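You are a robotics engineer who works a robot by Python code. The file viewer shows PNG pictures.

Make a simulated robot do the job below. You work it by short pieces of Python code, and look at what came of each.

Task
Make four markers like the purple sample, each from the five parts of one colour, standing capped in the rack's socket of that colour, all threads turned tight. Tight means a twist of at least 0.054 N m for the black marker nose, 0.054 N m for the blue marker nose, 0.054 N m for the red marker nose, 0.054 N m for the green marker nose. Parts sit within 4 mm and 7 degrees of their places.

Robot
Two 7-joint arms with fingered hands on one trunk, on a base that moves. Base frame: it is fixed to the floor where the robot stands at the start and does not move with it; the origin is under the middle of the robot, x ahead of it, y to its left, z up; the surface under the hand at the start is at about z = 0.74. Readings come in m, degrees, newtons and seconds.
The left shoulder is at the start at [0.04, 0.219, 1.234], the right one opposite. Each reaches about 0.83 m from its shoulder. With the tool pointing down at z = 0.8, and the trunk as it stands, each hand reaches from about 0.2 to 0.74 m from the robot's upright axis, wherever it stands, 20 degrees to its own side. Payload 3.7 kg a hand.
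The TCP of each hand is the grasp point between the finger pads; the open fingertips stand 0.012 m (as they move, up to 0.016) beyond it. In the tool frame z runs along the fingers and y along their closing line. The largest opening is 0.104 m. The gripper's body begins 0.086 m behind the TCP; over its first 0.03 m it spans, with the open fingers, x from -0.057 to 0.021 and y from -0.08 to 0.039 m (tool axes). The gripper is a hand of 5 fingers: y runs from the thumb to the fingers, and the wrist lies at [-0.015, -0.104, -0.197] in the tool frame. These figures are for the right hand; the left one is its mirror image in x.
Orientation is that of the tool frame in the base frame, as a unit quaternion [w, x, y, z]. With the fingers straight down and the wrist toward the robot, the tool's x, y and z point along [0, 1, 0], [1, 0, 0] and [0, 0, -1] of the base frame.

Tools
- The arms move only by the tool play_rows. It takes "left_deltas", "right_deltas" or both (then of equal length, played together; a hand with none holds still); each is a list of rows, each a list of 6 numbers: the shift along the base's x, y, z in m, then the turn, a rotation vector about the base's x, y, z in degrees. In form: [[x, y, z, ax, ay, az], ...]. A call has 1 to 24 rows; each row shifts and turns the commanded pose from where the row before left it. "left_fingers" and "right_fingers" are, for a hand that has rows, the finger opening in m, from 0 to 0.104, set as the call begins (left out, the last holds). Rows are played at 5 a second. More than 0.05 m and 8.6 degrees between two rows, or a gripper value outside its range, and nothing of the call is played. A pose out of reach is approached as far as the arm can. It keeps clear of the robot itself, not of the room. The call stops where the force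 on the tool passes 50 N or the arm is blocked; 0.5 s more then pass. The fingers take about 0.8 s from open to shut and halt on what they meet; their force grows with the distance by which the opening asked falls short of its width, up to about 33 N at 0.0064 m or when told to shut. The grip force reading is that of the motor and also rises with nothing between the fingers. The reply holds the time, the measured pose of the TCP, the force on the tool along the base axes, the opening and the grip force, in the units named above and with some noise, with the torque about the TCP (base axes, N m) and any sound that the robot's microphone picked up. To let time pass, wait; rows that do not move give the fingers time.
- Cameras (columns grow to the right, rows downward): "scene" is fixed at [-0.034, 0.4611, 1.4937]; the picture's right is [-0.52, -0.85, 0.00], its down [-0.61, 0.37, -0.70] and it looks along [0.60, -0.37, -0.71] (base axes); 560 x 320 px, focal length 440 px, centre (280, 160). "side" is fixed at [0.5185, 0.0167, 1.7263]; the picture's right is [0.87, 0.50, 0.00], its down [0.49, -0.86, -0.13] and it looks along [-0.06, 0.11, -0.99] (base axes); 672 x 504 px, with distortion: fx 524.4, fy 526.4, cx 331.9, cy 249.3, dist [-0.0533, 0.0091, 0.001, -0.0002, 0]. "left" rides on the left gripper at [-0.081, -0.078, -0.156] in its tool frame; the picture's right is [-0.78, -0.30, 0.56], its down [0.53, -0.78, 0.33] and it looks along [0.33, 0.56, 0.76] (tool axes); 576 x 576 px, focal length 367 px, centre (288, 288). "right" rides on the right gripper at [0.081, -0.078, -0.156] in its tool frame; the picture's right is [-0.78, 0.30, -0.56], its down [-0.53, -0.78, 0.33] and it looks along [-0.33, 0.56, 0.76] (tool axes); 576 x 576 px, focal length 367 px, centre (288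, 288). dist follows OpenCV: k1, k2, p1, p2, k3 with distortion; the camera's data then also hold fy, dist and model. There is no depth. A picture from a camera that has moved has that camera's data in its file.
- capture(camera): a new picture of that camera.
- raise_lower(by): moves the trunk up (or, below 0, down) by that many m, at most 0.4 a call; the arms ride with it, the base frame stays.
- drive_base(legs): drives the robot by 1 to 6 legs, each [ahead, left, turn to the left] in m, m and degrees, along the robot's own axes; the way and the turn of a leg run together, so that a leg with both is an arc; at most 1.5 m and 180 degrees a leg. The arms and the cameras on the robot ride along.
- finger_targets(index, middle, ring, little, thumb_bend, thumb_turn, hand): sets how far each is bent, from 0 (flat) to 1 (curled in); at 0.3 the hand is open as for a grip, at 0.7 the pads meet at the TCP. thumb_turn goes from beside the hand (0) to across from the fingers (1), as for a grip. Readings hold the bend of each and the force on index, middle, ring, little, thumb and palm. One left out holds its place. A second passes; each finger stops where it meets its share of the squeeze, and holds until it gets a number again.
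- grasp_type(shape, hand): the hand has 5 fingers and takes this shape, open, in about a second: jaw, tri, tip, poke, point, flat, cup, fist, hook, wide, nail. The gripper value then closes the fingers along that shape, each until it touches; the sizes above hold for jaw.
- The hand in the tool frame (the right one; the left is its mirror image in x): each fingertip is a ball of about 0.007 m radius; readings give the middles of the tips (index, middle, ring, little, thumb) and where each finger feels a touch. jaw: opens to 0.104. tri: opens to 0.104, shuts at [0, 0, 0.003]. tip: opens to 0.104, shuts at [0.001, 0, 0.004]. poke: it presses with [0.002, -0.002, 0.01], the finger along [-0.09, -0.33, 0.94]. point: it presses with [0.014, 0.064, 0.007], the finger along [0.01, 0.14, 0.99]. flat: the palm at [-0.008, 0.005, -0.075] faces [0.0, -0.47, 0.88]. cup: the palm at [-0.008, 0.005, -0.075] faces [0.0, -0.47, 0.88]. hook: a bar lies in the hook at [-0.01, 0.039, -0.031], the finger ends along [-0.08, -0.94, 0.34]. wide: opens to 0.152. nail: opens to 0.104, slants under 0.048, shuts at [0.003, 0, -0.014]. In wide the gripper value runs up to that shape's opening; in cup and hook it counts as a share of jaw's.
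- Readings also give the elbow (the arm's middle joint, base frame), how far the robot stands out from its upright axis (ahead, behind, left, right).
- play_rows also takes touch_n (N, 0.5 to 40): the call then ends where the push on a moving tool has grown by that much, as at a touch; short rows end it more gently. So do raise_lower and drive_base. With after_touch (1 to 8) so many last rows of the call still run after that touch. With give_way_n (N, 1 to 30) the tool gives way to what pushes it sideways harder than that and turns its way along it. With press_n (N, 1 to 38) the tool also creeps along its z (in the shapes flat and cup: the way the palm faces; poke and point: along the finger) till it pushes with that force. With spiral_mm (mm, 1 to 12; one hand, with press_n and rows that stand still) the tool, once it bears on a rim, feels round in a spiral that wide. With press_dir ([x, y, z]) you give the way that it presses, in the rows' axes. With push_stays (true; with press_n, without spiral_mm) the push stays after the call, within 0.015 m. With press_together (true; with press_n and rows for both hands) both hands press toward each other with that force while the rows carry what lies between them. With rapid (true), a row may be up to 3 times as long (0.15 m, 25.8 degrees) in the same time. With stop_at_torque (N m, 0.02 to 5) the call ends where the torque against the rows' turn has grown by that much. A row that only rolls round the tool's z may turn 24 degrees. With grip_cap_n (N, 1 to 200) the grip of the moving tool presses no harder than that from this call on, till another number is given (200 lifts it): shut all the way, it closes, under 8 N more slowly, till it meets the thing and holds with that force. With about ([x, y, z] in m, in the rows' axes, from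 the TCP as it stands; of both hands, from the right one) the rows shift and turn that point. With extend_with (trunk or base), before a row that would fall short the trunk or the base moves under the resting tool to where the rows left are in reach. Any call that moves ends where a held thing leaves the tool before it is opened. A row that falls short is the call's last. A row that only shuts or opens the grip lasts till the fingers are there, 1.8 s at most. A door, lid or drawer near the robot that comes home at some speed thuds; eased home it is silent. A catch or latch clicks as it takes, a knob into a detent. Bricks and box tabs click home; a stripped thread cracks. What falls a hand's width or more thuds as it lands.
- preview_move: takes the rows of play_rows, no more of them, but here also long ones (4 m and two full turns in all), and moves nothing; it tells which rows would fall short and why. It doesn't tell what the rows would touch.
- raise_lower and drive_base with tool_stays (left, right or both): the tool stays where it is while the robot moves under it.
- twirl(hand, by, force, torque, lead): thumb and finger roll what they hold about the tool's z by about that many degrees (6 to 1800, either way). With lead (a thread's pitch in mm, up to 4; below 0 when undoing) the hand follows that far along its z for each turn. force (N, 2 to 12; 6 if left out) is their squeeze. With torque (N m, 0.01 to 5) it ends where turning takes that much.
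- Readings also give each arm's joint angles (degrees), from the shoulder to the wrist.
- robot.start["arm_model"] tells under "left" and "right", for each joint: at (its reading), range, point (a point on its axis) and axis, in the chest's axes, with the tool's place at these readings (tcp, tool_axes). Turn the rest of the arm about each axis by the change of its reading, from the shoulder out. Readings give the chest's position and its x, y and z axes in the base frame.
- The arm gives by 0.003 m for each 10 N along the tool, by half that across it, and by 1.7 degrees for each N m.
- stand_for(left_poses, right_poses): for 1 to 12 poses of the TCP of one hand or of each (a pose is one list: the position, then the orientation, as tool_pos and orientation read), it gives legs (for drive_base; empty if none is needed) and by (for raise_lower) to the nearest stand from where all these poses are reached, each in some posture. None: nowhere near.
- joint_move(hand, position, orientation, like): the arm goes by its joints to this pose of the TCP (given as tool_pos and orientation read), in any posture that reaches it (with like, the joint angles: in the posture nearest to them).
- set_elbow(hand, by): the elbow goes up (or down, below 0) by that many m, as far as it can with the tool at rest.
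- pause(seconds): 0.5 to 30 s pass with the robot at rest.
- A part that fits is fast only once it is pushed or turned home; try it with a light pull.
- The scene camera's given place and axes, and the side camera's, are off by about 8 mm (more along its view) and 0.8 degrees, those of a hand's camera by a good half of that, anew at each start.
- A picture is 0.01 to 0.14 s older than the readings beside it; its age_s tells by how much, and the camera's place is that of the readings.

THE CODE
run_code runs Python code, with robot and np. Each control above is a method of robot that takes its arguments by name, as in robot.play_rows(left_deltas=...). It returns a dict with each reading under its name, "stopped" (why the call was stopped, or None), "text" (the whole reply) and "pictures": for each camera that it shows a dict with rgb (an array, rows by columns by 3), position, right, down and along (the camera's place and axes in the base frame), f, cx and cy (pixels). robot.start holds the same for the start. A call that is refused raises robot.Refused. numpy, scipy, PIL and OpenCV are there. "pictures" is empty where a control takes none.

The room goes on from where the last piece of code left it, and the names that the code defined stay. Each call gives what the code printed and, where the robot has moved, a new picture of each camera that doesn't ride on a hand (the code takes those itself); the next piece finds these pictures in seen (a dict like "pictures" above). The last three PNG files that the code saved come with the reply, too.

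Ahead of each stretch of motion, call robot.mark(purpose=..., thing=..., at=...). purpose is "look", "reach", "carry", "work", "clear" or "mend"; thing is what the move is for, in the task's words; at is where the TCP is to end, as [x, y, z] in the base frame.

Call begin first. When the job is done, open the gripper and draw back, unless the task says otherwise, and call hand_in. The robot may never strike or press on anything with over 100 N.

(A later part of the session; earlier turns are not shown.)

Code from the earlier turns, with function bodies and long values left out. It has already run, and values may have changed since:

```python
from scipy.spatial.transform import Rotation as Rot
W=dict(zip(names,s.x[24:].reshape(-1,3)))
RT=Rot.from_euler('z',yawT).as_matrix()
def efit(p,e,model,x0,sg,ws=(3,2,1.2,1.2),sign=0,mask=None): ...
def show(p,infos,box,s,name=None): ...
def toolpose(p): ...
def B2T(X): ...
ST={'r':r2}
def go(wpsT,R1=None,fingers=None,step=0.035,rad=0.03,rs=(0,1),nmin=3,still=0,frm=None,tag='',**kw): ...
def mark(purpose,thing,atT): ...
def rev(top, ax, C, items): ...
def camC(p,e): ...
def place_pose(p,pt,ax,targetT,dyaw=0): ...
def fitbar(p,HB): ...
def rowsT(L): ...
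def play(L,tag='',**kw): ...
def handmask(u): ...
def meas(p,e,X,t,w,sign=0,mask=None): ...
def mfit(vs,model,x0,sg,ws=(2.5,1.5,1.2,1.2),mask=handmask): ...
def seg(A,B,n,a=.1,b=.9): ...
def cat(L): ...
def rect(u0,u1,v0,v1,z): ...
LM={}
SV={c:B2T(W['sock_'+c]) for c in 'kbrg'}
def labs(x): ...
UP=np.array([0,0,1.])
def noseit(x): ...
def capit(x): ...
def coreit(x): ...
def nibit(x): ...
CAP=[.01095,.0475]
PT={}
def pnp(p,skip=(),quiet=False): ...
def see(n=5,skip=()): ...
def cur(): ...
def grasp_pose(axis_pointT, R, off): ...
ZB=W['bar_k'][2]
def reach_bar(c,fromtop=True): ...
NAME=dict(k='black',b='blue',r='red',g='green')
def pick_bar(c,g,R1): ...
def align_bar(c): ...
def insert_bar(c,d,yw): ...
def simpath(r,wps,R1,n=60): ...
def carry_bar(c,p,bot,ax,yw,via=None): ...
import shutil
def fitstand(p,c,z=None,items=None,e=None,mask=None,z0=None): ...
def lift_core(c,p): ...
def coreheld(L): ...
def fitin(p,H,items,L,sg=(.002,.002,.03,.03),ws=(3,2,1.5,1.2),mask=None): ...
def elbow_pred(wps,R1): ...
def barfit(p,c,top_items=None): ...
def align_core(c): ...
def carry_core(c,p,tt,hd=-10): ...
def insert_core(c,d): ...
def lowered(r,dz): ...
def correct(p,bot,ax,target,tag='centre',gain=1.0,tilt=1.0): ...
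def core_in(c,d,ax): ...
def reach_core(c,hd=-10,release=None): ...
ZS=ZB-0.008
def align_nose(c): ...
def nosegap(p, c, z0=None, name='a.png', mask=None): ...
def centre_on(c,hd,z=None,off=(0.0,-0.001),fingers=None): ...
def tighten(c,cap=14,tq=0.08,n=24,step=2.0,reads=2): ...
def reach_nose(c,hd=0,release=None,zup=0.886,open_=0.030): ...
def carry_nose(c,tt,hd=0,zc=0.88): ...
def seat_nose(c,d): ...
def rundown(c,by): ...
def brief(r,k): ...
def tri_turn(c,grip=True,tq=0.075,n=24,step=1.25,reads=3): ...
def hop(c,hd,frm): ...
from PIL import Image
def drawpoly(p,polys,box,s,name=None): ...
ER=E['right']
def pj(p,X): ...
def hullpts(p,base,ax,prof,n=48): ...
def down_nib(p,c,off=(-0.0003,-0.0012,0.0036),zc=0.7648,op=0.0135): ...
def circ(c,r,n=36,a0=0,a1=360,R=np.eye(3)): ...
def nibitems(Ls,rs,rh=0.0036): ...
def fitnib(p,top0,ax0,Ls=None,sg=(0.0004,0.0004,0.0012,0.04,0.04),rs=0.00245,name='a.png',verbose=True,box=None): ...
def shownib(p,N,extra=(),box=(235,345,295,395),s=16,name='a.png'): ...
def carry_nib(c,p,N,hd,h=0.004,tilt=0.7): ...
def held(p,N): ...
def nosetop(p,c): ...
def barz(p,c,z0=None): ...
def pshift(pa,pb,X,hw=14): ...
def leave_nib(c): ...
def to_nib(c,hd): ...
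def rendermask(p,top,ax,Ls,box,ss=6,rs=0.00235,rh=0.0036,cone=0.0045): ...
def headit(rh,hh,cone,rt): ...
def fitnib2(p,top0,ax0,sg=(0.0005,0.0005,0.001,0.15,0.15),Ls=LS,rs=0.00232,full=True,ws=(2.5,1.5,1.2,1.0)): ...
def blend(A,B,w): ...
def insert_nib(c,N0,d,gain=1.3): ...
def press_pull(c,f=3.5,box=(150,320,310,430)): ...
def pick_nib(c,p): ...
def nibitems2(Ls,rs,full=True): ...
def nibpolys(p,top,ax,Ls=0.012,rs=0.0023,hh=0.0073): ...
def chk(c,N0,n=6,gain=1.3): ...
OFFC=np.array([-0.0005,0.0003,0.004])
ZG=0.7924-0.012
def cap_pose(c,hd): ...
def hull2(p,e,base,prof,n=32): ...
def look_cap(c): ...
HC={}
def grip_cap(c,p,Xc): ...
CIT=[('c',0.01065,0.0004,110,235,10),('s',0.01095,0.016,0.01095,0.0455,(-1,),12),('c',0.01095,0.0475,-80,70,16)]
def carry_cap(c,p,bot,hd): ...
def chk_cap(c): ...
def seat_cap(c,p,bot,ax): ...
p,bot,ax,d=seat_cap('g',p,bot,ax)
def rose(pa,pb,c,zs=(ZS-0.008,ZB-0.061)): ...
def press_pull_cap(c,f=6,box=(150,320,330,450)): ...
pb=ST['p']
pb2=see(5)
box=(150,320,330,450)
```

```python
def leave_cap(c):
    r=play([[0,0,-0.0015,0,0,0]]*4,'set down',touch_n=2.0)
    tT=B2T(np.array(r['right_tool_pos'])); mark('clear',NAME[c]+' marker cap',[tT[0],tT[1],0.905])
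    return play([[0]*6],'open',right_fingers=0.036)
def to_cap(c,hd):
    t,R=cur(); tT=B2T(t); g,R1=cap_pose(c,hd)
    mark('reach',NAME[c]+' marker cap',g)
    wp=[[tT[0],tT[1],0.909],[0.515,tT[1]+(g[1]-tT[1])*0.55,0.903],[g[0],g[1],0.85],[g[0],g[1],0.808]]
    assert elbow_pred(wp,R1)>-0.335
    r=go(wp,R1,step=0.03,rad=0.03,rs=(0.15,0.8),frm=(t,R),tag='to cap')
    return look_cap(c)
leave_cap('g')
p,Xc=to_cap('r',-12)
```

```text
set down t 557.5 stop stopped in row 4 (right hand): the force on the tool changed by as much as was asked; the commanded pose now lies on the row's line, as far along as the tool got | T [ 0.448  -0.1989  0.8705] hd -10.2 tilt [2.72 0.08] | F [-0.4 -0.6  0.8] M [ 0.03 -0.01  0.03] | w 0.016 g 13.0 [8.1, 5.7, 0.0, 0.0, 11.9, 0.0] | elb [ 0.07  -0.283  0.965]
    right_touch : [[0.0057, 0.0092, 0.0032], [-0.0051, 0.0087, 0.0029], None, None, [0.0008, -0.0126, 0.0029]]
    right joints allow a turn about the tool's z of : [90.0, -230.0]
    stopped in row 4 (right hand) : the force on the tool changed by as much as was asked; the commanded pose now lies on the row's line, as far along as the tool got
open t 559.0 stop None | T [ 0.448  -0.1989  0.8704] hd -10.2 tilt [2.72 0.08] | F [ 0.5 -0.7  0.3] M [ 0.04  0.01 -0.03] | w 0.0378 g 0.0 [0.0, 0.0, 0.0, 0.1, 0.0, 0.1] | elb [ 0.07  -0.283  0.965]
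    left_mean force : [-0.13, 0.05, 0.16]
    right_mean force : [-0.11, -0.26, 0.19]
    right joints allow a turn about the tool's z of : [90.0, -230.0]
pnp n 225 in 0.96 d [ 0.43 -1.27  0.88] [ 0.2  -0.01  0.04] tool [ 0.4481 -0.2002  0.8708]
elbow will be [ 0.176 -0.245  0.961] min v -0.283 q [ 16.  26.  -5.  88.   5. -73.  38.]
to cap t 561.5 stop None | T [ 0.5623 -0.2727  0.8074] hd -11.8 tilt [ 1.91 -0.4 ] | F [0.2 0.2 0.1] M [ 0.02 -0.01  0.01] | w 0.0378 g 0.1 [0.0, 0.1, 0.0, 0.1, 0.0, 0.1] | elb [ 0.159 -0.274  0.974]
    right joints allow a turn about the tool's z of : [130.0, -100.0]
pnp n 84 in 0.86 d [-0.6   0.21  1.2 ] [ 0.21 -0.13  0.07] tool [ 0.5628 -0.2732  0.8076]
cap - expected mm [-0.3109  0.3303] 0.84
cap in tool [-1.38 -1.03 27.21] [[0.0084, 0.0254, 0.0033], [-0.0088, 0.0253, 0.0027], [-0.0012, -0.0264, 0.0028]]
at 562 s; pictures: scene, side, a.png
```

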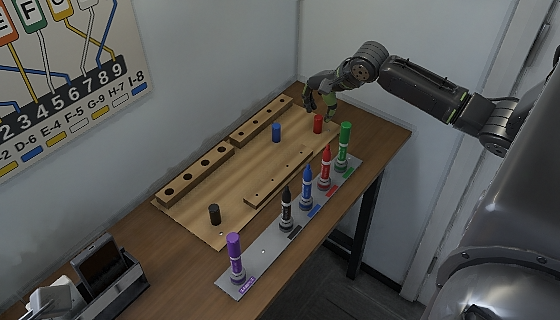

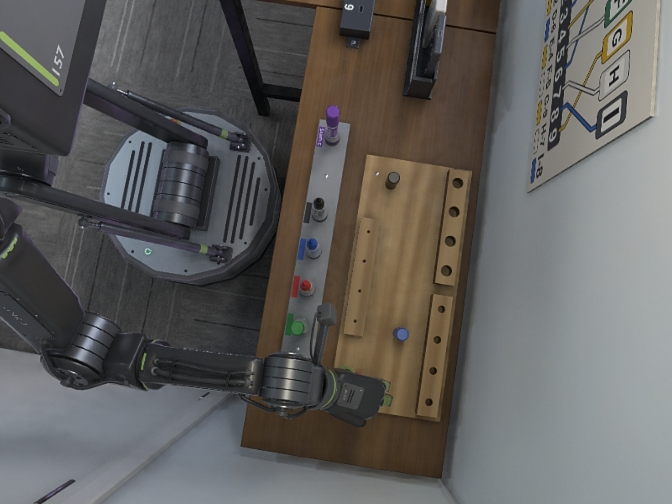

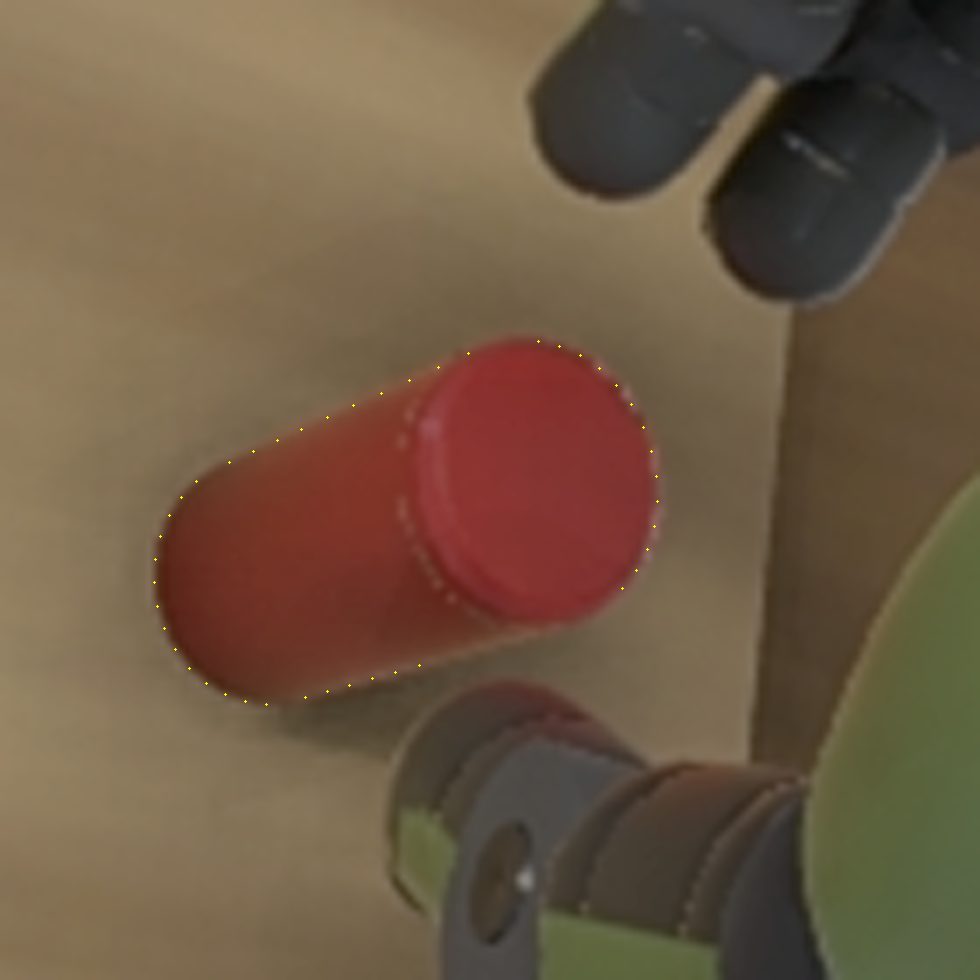

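```python
p,bot,ax=grip_cap('r',p,Xc); shutil.copy('a.png','b.png')
assert np.hypot(*ax[:2])<0.08
p,bot,ax,d=carry_cap('r',p,bot,-3)
```

```text
shift [ -0.62  -0.66 -23.25]
down t 562.6 stop None | T [ 0.5621 -0.2737  0.7844] hd -11.8 tilt [ 1.85 -0.29] | F [-0.7  0.2 -0.7] M [ 0.01 -0.01  0.02] | w 0.0311 g 0.1 [0.0, 0.0, 0.0, 0.1, 0.0, 0.1] | elb [ 0.154 -0.271  0.967]
    right joints allow a turn about the tool's z of : [130.0, -100.0]
pnp n 85 in 0.89 d [0.55 2.07 1.81] [0.19 0.02 0.05] tool [ 0.5628 -0.2747  0.7849]
cap in tool [ 0.19 -0.48  4.51]
grip t 563.9 stop None | T [ 0.5608 -0.2739  0.7845] hd -11.7 tilt [ 1.96 -0.24] | F [-0.2 -0.  -0.1] M [ 0.01 -0.   -0.01] | w 0.0149 g 9.6 [3.9, 4.3, 0.0, 0.0, 8.8, 0.0] | elb [ 0.159 -0.27   0.969]
    right_touch : [[0.0068, 0.0112, 0.005], [-0.0054, 0.0094, 0.0038], None, None, [0.0001, -0.0089, 0.0031]]
    right joints allow a turn about the tool's z of : [130.0, -100.0]
[[0.0088, 0.0156, 0.0042], [-0.0091, 0.014, 0.0043], [-0.0002, -0.0148, 0.0026]]
pnp n 85 in 0.88 d [0.12 0.8  1.36] [0.3  0.   0.11] tool [ 0.5618 -0.2738  0.7845]
held: top [ 0.9351  2.1645 -7.8661] tilt [1.43 0.02] bot [ 0.5626 -0.2733  0.7449] 0.87 0.2
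elbow will be [ 0.138 -0.228  0.942] min v -0.275 q [   8.   23.  -14.  132.   -0. -105.   43.]
carry t 566.7 stop None | T [ 0.4448 -0.1308  0.9194] hd -3.1 tilt [1.91 0.  ] | F [ 0.4 -0.6 -0.1] M [-0.01  0.01  0.  ] | w 0.0142 g 11.2 [4.6, 6.0, 0.0, 0.0, 10.2, 0.1] | elb [ 0.12  -0.269  0.96 ]
    right_touch : [[0.0067, 0.0114, 0.0036], [-0.006, 0.0096, 0.0039], None, None, [-0.0003, -0.0089, 0.0029]]
    right joints allow a turn about the tool's z of : [70.0, -240.0]
aim [ 0.4458 -0.1308  0.9187] [4.0, 31.1, -9.1, 132.7, 17.0, -91.8, 29.8] [[0.0088, 0.0156, 0.0042], [-0.0091, 0.0131, 0.0041], [-0.0002, -0.0148, 0.0026]]
pnp n 296 in 0.99 d [ 0.93 -0.05  0.03] [-0.04  0.01  0.05] tool [ 0.4458 -0.1313  0.9199]
held: top [ 0.7578  2.0285 -7.8661] tilt [ 0.96 -0.17] bot [ 0.4468 -0.1305  0.8803] 0.63 0.24
r top-socket [-0.2012  0.0272 74.2111] foot [ 0.195 -0.012] 0.89
cap mouth - marker axis mm [ 0.6  -0.35] mouth z 0.8803
at 567 s; pictures: scene, side, b.png, a.png
```

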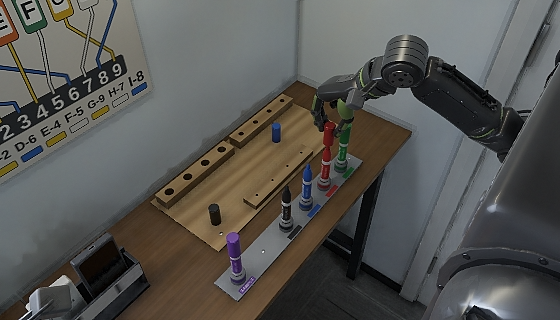

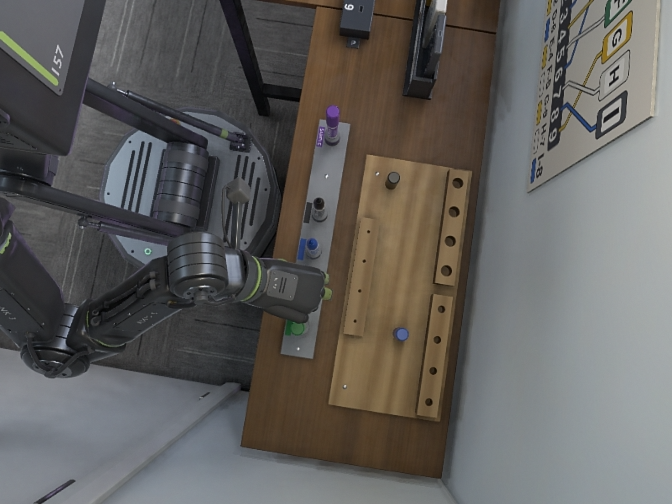

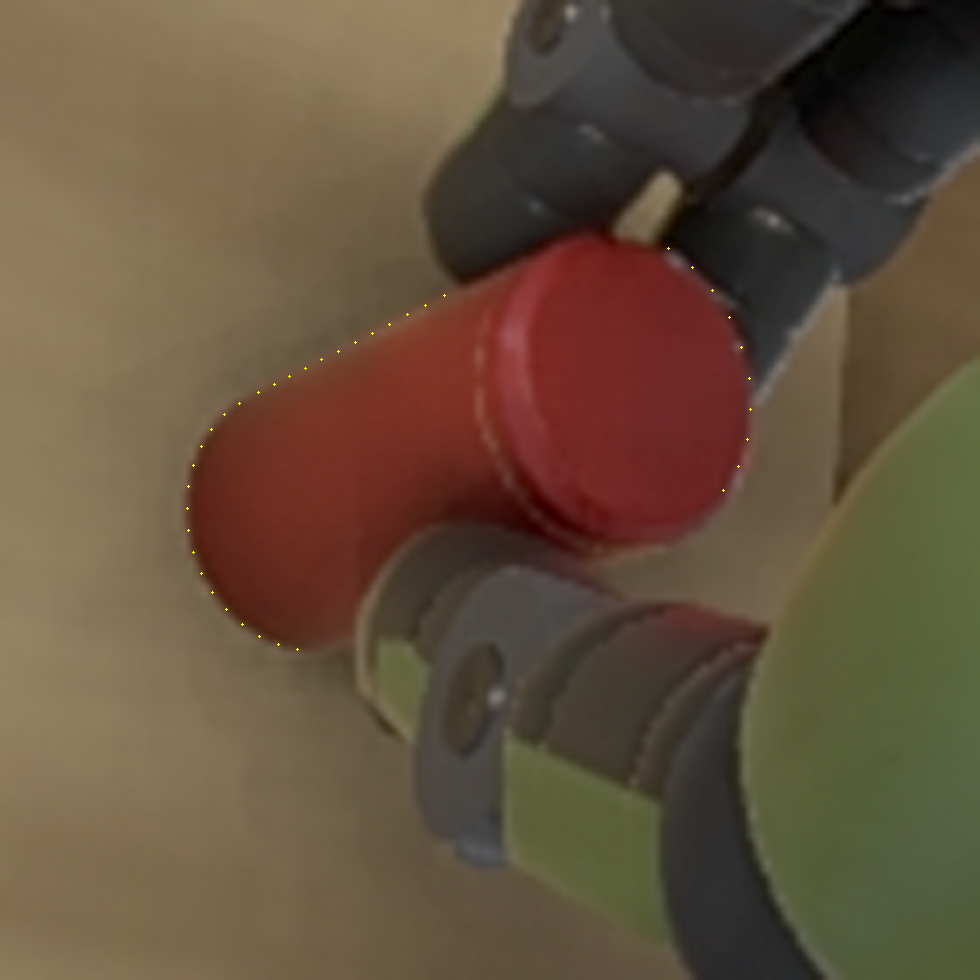

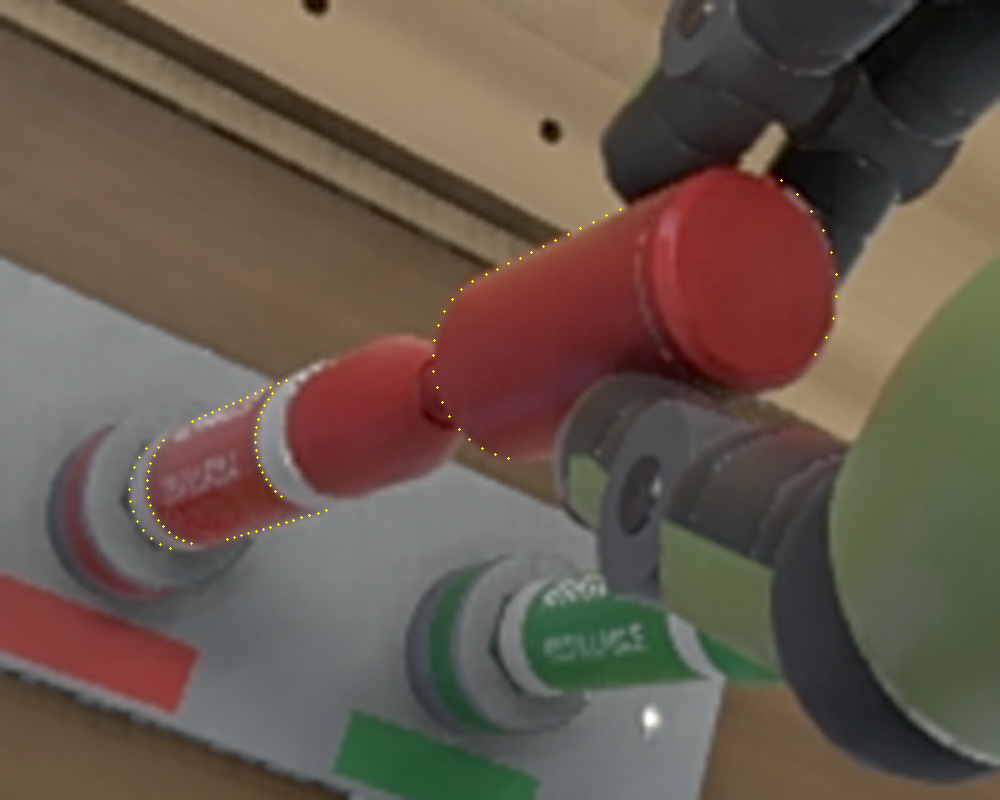

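```python
p,bot,ax,d=seat_cap('r',p,bot,ax)
```

```text
over nib t 567.7 stop None | T [ 0.4442 -0.1303  0.8997] hd -3.1 tilt [ 2.44 -0.19] | F [-0.4 -0.4 -0.4] M [-0.03 -0.01  0.01] | w 0.0142 g 10.9 [4.6, 5.9, 0.0, 0.0, 10.2, 0.0] | elb [ 0.099 -0.267  0.955]
    right_touch : [[0.0067, 0.0112, 0.0041], [-0.0059, 0.0099, 0.004], None, None, [0.0002, -0.0085, 0.0038]]
    right joints allow a turn about the tool's z of : [70.0, -240.0]
pnp n 289 in 0.99 d [0.97 0.17 0.31] [0.01 0.01 0.03] tool [ 0.4446 -0.1305  0.899 ]
held: top [ 0.6385  2.001  -7.8661] tilt [ 0.35 -0.4 ] bot [ 0.446  -0.1296  0.8595] 0.66 0.23
r top-socket [-0.0483  0.1025 74.2111] foot [0.1755 0.0022] 0.85
cap mouth - marker axis mm [-0.49  0.51] mouth z 0.8595
slide on t 569.9 stop stopped in row 9 (right hand): the force on the tool changed by as much as was asked; the commanded pose now lies on the row's line, as far along as the tool got | T [ 0.4449 -0.1295  0.8726] hd -3.1 tilt [ 2.54 -0.13] | F [ 0.4 -0.5 -0.2] M [ 0.01 -0.03 -0.01] | w 0.0142 g 13.1 [6.0, 7.2, 0.0, 0.0, 12.0, 0.0] | elb [ 0.091 -0.266  0.955]
    right_touch : [[0.0058, 0.011, 0.0028], [-0.0058, 0.0096, 0.0037], None, None, [0.0001, -0.0103, 0.0028]]
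    right joints allow a turn about the tool's z of : [80.0, -240.0]
    heard : snap
    stopped in row 9 (right hand) : the force on the tool changed by as much as was asked; the commanded pose now lies on the row's line, as far along as the tool got
pnp n 283 in 0.97 d [0.31 0.19 0.53] [ 0.01  0.01 -0.05] tool [ 0.4448 -0.1302  0.873 ]
held: top [ 0.8688  1.9851 -7.8661] tilt [0.7  0.65] bot [ 0.4459 -0.13    0.8334] 0.84 0.25
r top-socket [-0.5354  0.3475 74.2112] foot [0.1826 0.1367] 0.89
cap mouth - marker axis mm [-0.13 -0.09] mouth z 0.8334
at 570 s; pictures: scene, side, b.png, a.png
```

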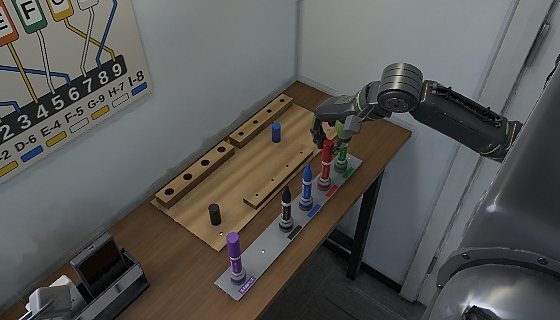

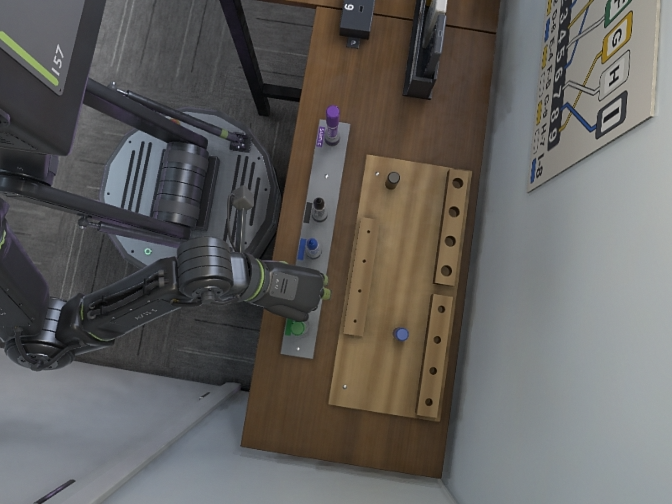

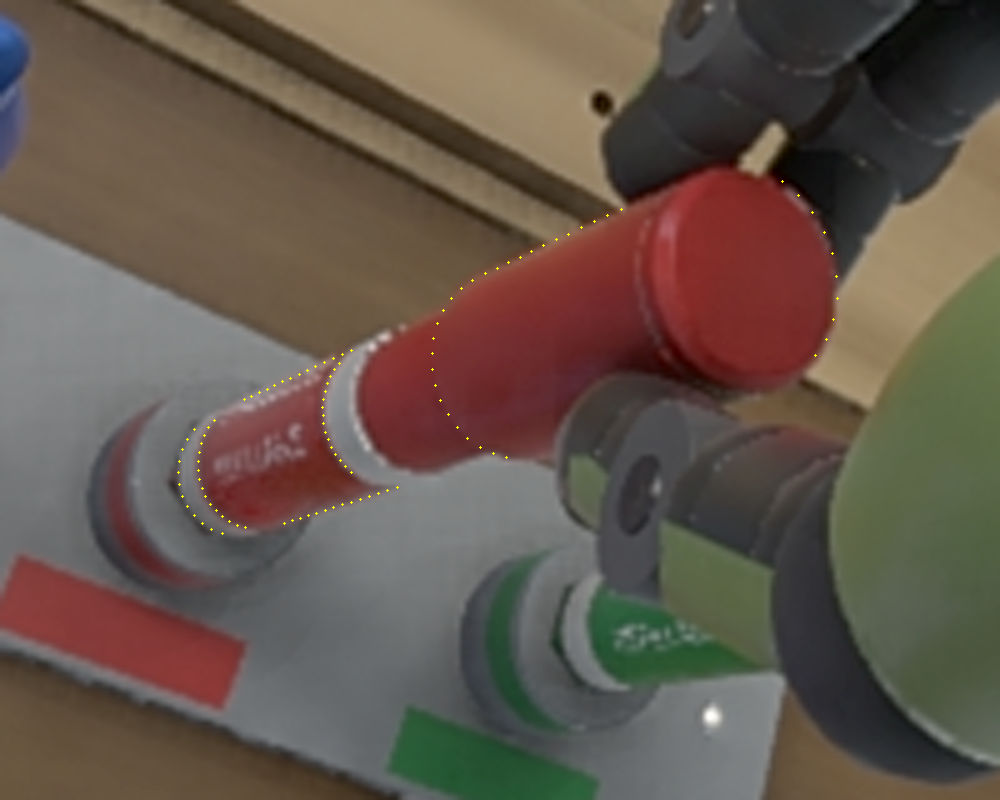

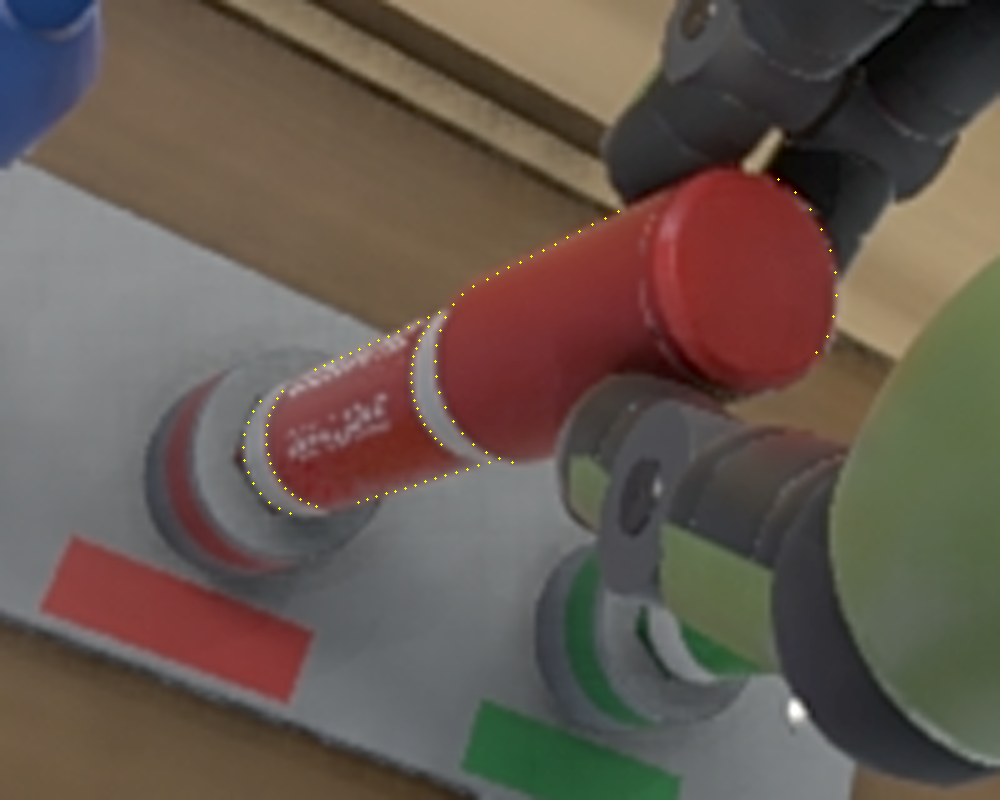

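```python
def press_pull_cap(c,f=6,box=(150,320,330,450)):
    r=play([[0]*6]*4,'press',press_n=f,press_dir=[0,0,-1]); pa=see(5)
    r=play([[0,0,0.0035,0,0,0],[0,0,0.003,0,0,0]],'pull'); pb=see(5)
    Image.fromarray(np.vstack([drawpoly(pa,[],box,5),drawpoly(pb,[],box,5)])).save('a.png')
    return rose(pa,pb,c)
o=press_pull_cap('r')
```

```text
press t 571.0 stop None | T [ 0.446  -0.1302  0.8712] hd -3.2 tilt [ 2.79 -0.11] | F [-0.9  0.   5.4] M [-0.04 -0.01  0.  ] | w 0.0147 g 13.7 [7.6, 9.2, 0.1, 0.0, 14.2, 0.1] | elb [ 0.088 -0.266  0.955]
    left_mean force : [0.16, 0.19, -0.07]
    right_mean force : [0.15, -0.29, 4.45]
    right_touch : [[0.0066, 0.0111, 0.0035], [-0.0067, 0.0101, 0.0036], None, None, [0.0002, -0.0103, 0.0029]]
    right joints allow a turn about the tool's z of : [80.0, -240.0]
pnp n 282 in 0.98 d [ 0.45  1.4  -0.54] [-0.   -0.02 -0.  ] tool [ 0.4456 -0.1306  0.8719]
pull t 571.7 stop None | T [ 0.4468 -0.1299  0.8745] hd -3.0 tilt [ 2.44 -0.19] | F [ 0.1 -0.1 -0.8] M [-0.   -0.01  0.01] | w 0.0146 g 14.0 [7.4, 8.8, 0.0, 0.0, 13.6, 0.0] | elb [ 0.092 -0.266  0.956]
    right_touch : [[0.0063, 0.0112, 0.0043], [-0.0067, 0.0098, 0.0042], None, None, [-0.0003, -0.0097, 0.003]]
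    right joints allow a turn about the tool's z of : [80.0, -240.0]
pnp n 285 in 0.99 d [ 1.77 -0.45 -0.4 ] [-0.03  0.07 -0.04] tool [ 0.4455 -0.1305  0.875 ]
marker rose mm [2.09 2.  ] hand rose mm 3.01 hand side [-0.13  0.07]
at 572 s; pictures: scene, side, a.png
```

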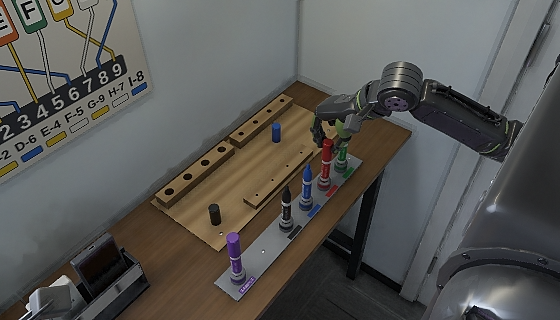

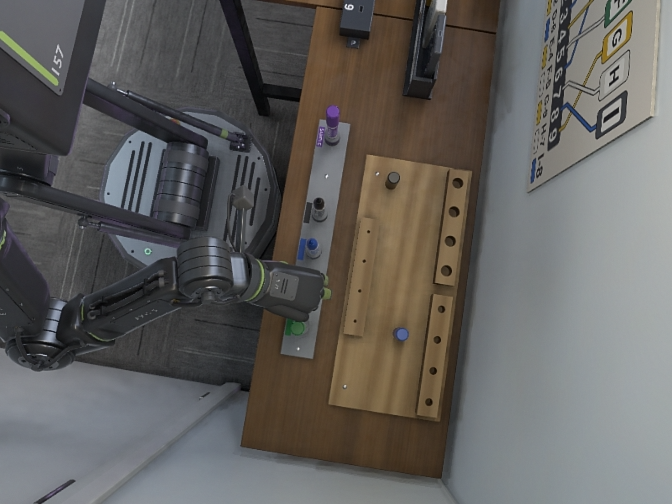

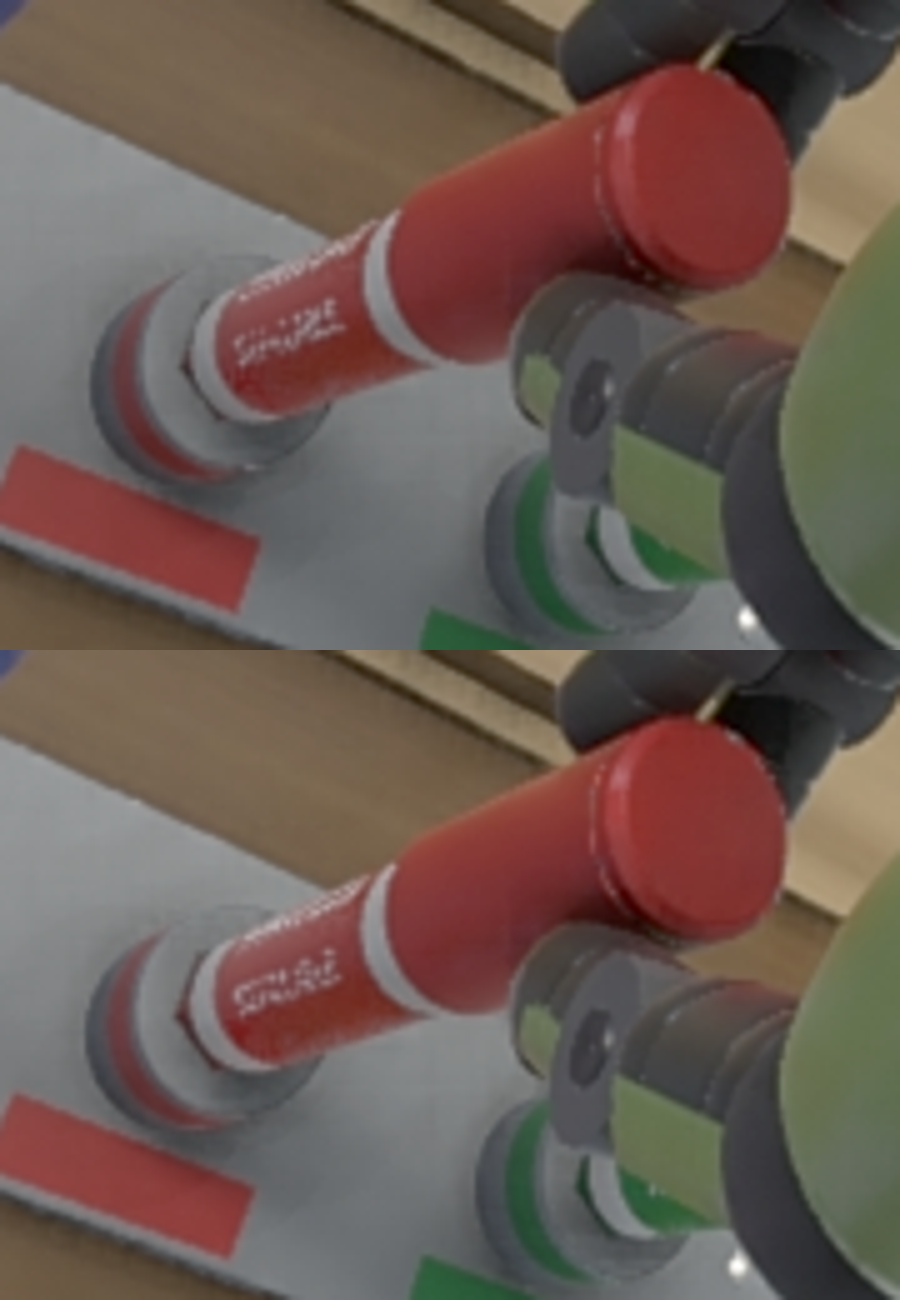

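```python
leave_cap('r')
p,Xc=to_cap('b',-3)
```

```text
set down t 573.0 stop stopped in row 4 (right hand): the force on the tool changed by as much as was asked; the commanded pose now lies on the row's line, as far along as the tool got | T [ 0.445  -0.1303  0.872 ] hd -3.2 tilt [ 2.44 -0.2 ] | F [-0.6  0.8  0.2] M [ 0.   -0.02  0.01] | w 0.0146 g 13.8 [7.4, 8.9, 0.1, 0.1, 13.6, 0.0] | elb [ 0.088 -0.265  0.958]
    right_touch : [[0.0059, 0.0108, 0.0034], [-0.0061, 0.0103, 0.0038], None, None, [-0.0004, -0.0106, 0.0029]]
    right joints allow a turn about the tool's z of : [80.0, -240.0]
    stopped in row 4 (right hand) : the force on the tool changed by as much as was asked; the commanded pose now lies on the row's line, as far along as the tool got
open t 574.5 stop None | T [ 0.445  -0.1303  0.8718] hd -3.2 tilt [ 2.44 -0.2 ] | F [-0.7  0.6 -0.6] M [0.   0.   0.01] | w 0.0358 g 0.1 [0.0, 0.0, 0.0, 0.0, 0.0, 0.0] | elb [ 0.088 -0.265  0.958]
    left_mean force : [0.27, 0.1, 0.24]
    right_mean force : [0.2, 0.03, 0.16]
    right joints allow a turn about the tool's z of : [80.0, -240.0]
pnp n 278 in 0.99 d [-0.02  0.82  0.73] [ 0.04 -0.04  0.04] tool [ 0.4458 -0.1307  0.8726]
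elbow will be [ 0.234 -0.202  0.971] min v -0.263 q [ 27.  19. -15.  78.   2. -70.  36.]
to cap t 577.4 stop None | T [ 0.625  -0.1844  0.8086] hd -3.0 tilt [ 1.87 -0.15] | F [-0.7 -0.2  0. ] M [-0.01 -0.02  0.01] | w 0.0358 g 0.1 [0.0, 0.0, 0.0, 0.0, 0.1, 0.1] | elb [ 0.221 -0.234  0.976]
    right joints allow a turn about the tool's z of : [110.0, -80.0]
pnp n 48 in 0.85 d [-0.2  -0.39 -0.24] [ 0.   -0.01 -0.05] tool [ 0.6244 -0.1834  0.8091]
cap - expected mm [-0.3968 -0.1433] 0.95
cap in tool [-1.14 -0.48 28.7 ] [[0.0084, 0.0251, 0.0047], [-0.0077, 0.0248, 0.0041], [0.0004, -0.0261, 0.0029]]
at 577 s; pictures: scene, side, a.png
```

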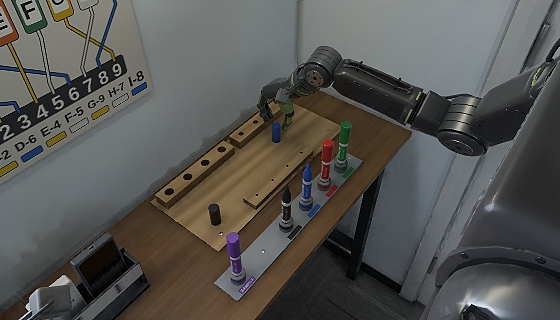

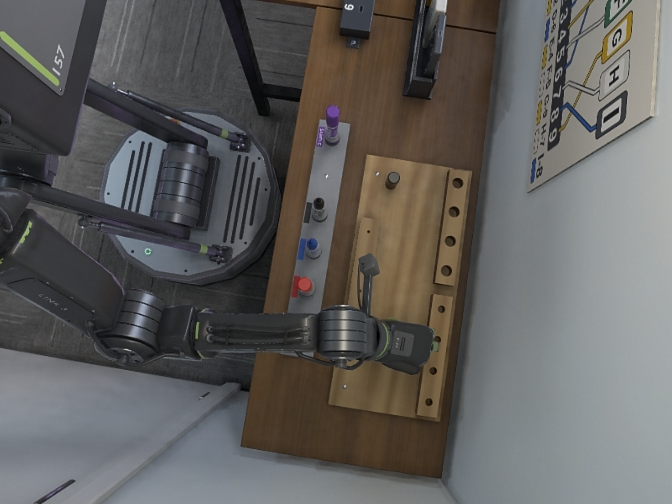

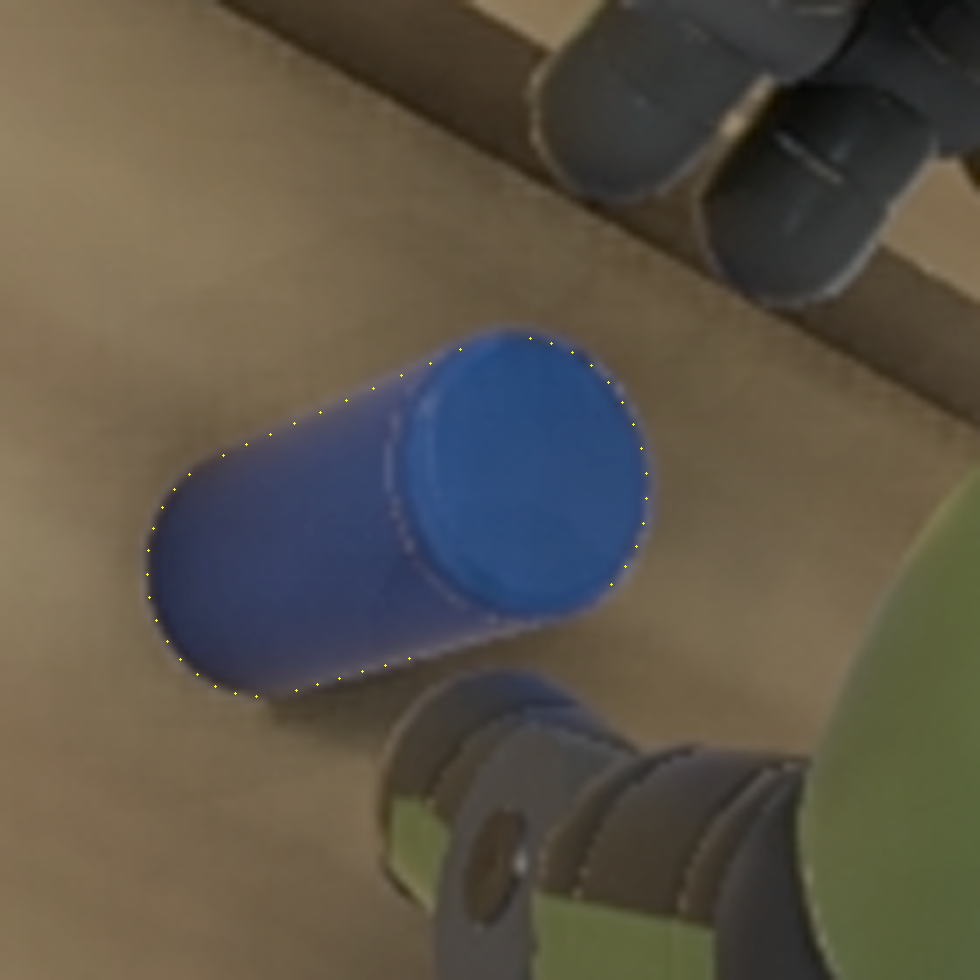

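```python
def grip_cap(c,p,Xc):
    P,R=toolpose(p); d=RT.T@(Xc-R@OFFC-P); print('shift',(d*1e3).round(2))
    r=play([[d[0],d[1],d[2]*0.35,0,0,0],[0,0,d[2]*0.4,0,0,0],[0,0,d[2]*0.25,0,0,0]],'down',right_fingers=0.032)
    q=see(4); P,R=toolpose(q); C=camC(q,ER); X=PT['cap_'+c]
    x,inf=efit(q,ER,lambda y:rev(np.array([y[0],y[1],X[2]]),UP,C,CIT),X[:2],[.002,.002],ws=(3,2,1.2,1.2))
    e=R.T@(np.array([*x,ZG])-P); print('cap in tool',(e*1e3).round(2),inf['frac'])
    fx=RT.T@R@np.array([e[0]-OFFC[0],e[1]-OFFC[1],0]); fx=fx*0.7 if np.hypot(*fx[:2])>0.0012 else fx*0
    r=play([[fx[0],fx[1],0,0,0,0],[0]*6],'grip',right_fingers=0.0,grip_cap_n=14); print([r['right_fingertips'][i] for i in (0,1,4)])
    assert 0.009<r['right_gripper_width']<0.02
    del LM['cap_'+c]; p=see(6); t,R=toolpose(p)
    HC.update(top=np.array([OFFC[0],OFFC[1],(R.T@(PT['cap_'+c]-t))[2]]),ax=R.T@UP)
    bot,ax,inf=fitin(p,HC,CIT,CAP[1]); show(p,[inf],(200,300,340,440),7,'a.png'); return p,bot,ax
p,bot,ax=grip_cap('b',p,Xc); shutil.copy('a.png','b.png')
assert np.hypot(*ax[:2])<0.08
p,bot,ax,d=carry_cap('b',p,bot,3)
```

```text
shift [ -0.02  -0.69 -24.71]
down t 578.4 stop None | T [ 0.6251 -0.185   0.7841] hd -2.9 tilt [ 1.71 -0.12] | F [0.4 0.3 0.8] M [-0.03  0.    0.  ] | w 0.0308 g 0.1 [0.1, 0.0, 0.0, 0.0, 0.1, 0.0] | elb [ 0.218 -0.227  0.974]
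    right joints allow a turn about the tool's z of : [100.0, -70.0]
pnp n 57 in 0.88 d [ 0.12 -0.16 -1.36] [ 0.   -0.01 -0.08] tool [ 0.6244 -0.1847  0.7837]
cap in tool [0.27 0.6  3.35] 0.7894736842105263
grip t 579.7 stop None | T [ 0.6246 -0.1844  0.7837] hd -3.1 tilt [ 1.87 -0.15] | F [-0.6  0.3  0.9] M [ 0.01  0.04 -0.04] | w 0.0131 g 9.6 [5.1, 2.7, 0.0, 0.0, 8.2, 0.1] | elb [ 0.218 -0.227  0.974]
    left_mean force : [-0.07, -0.08, 0.1]
    right_mean force : [-0.08, 0.14, 0.25]
    right_touch : [[0.007, 0.0083, 0.0039], [-0.006, 0.0077, 0.0026], None, None, [0.0003, -0.0123, 0.003]]
    right joints allow a turn about the tool's z of : [100.0, -70.0]
[[0.0099, 0.0107, 0.0053], [-0.0081, 0.013, 0.0034], [-0.0015, -0.0174, 0.0021]]
pnp n 40 in 0.90 d [ 0.3  -0.05 -0.41] [-0.04  0.02  0.02] tool [ 0.6242 -0.1844  0.7845]
held: top [-0.055   0.2058 -7.8549] tilt [1.84 1.9 ] bot [ 0.6227 -0.186   0.7449] 0.89 0.25
elbow will be [ 0.162 -0.189  0.935] min v -0.233 q [  12.   16.  -25.  130.   -7. -107.   43.]
carry t 583.0 stop None | T [ 0.4488 -0.0577  0.9177] hd 3.1 tilt [ 1.79 -0.12] | F [0.6 0.1 0.1] M [-0.01  0.   -0.02] | w 0.0118 g 13.9 [9.0, 5.5, 0.0, 0.0, 14.1, 0.0] | elb [ 0.149 -0.232  0.946]
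    right_touch : [[0.0068, 0.0071, 0.0038], [-0.0061, 0.0085, 0.0043], None, None, [0.0, -0.012, 0.0035]]
    right joints allow a turn about the tool's z of : [60.0, -240.0]
aim [ 0.4477 -0.0584  0.9187] [9.8, 24.2, -21.1, 131.8, 10.3, -94.9, 29.7] [[0.0101, 0.0114, 0.0039], [-0.0095, 0.0117, 0.0041], [0.0006, -0.0168, 0.0028]]
pnp n 310 in 0.99 d [-0.31  0.48  0.51] [-0.07  0.06  0.08] tool [ 0.4479 -0.058   0.9172]
held: top [-0.3751  0.543  -7.8549] tilt [2.41 1.75] bot [ 0.4462 -0.0598  0.8777] 0.79 0.28
b top-socket [-0.1217 -0.1346 74.2146] foot [ 0.0532 -0.1315] 0.89
cap mouth - marker axis mm [0.08 0.57] mouth z 0.8777
at 583 s; pictures: scene, side, b.png, a.png
```

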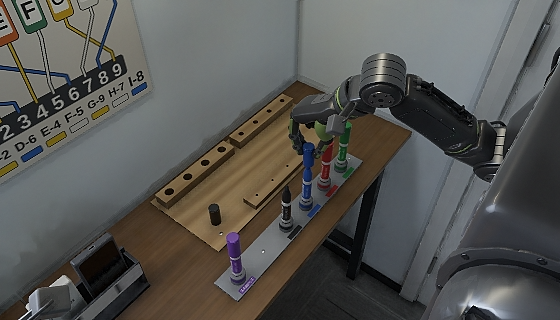

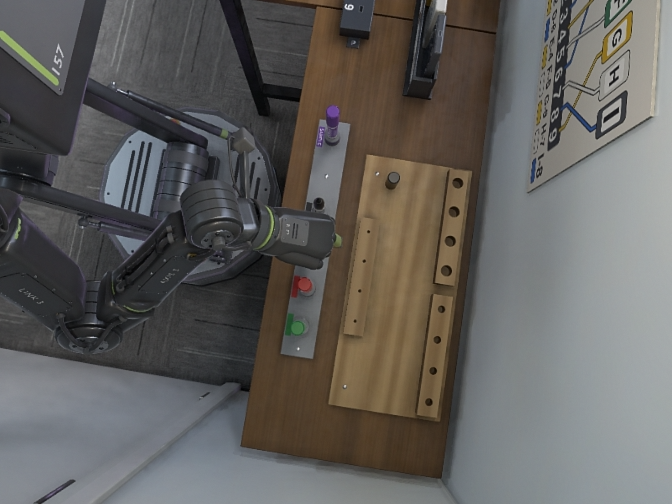

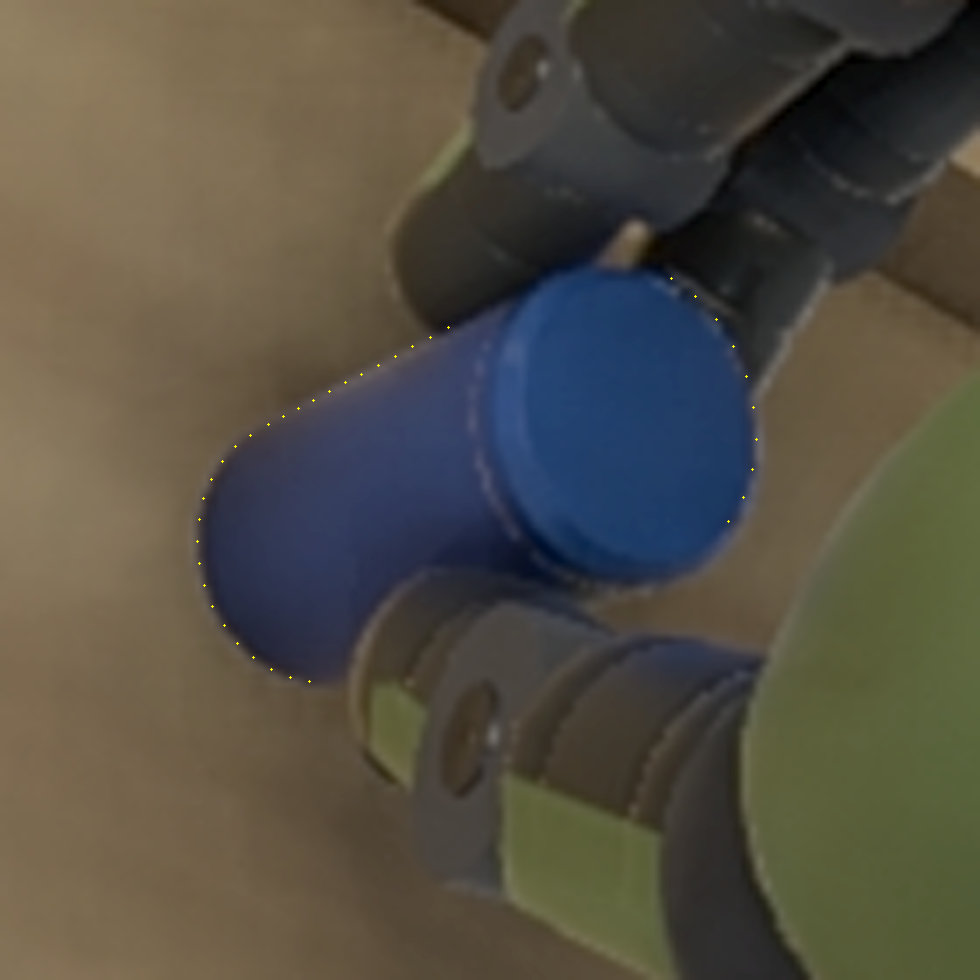

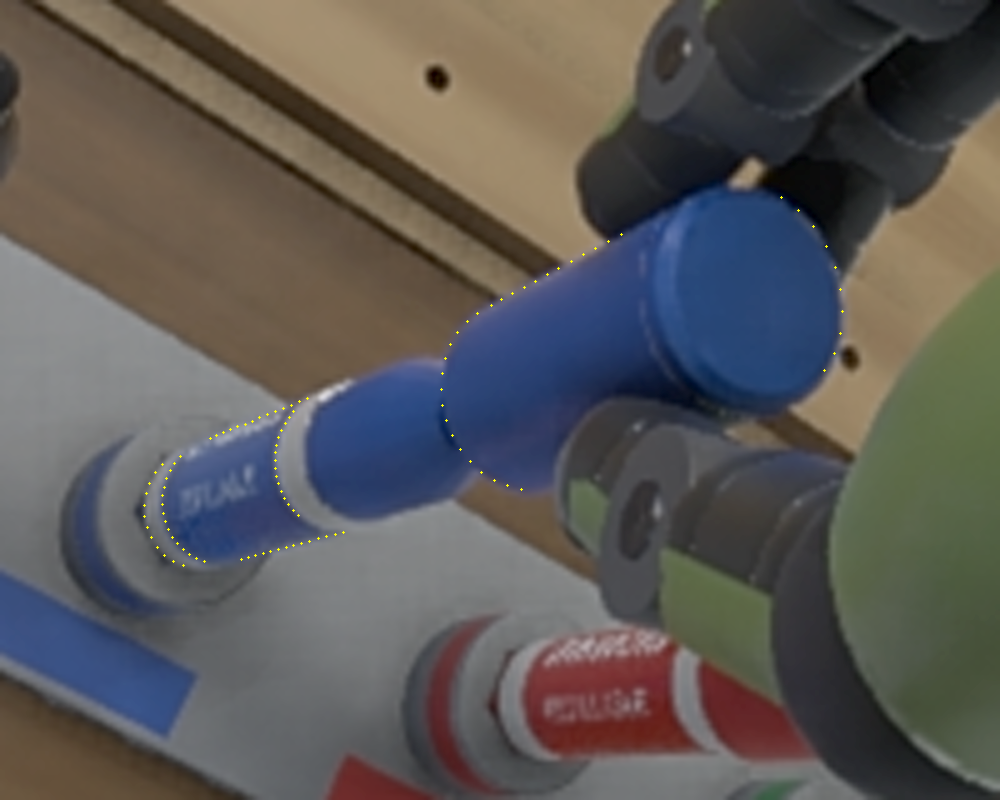

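```python
p,bot,ax,d=seat_cap('b',p,bot,ax)
```

```text
over nib t 583.9 stop None | T [ 0.4463 -0.0591  0.8979] hd 3.0 tilt [3.64 1.22] | F [0.4 0.1 0.5] M [0.01 0.01 0.  ] | w 0.0109 g 13.9 [10.0, 5.8, 0.0, 0.1, 13.3, 0.1] | elb [ 0.129 -0.237  0.943]
    right_touch : [[0.0068, 0.0077, 0.0044], [-0.006, 0.0079, 0.0041], None, None, [-0.0005, -0.0121, 0.0032]]
    right joints allow a turn about the tool's z of : [70.0, -240.0]
pnp n 308 in 1.00 d [-0.4  -0.49 -0.29] [ 0.04 -0.05 -0.1 ] tool [ 0.4468 -0.0599  0.8999]
held: top [-0.0902 -0.1397 -7.8549] tilt [-0.04  1.41] bot [ 0.4462 -0.0614  0.8602] 0.82 0.25
b top-socket [ 0.0237 -0.1596 74.2147] foot [ 0.0656 -0.0055] 0.86
cap mouth - marker axis mm [-0.15 -0.99] mouth z 0.8602
slide on t 586.6 stop stopped in row 10 (right hand): the force on the tool changed by as much as was asked; the commanded pose now lies on the row's line, as far along as the tool got | T [ 0.4471 -0.0579  0.8714] hd 3.0 tilt [3.64 1.22] | F [-0.5 -0.9  2.6] M [ 0.01 -0.   -0.01] | w 0.0112 g 14.2 [9.6, 5.5, 0.1, 0.1, 13.9, 0.0] | elb [ 0.108 -0.236  0.943]
    right_touch : [[0.0065, 0.0063, 0.0033], [-0.0066, 0.0079, 0.0039], None, None, [-0.001, -0.0117, 0.0031]]
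    right joints allow a turn about the tool's z of : [70.0, -240.0]
    heard : snap
    stopped in row 10 (right hand) : the force on the tool changed by as much as was asked; the commanded pose now lies on the row's line, as far along as the tool got
pnp n 305 in 1.00 d [-0.21  1.27  0.75] [-0.04  0.    0.01] tool [ 0.4467 -0.0589  0.8717]
held: top [-1.6342  0.3827 -7.8549] tilt [ 0.48 -0.57] bot [ 0.4462 -0.0602  0.832 ] 0.87 0.27
b top-socket [-0.6914  0.1058 74.2146] foot [-0.0728  0.1391] 0.9
cap mouth - marker axis mm [ 0.55 -0.13] mouth z 0.832
at 587 s; pictures: scene, side, b.png, a.png
```

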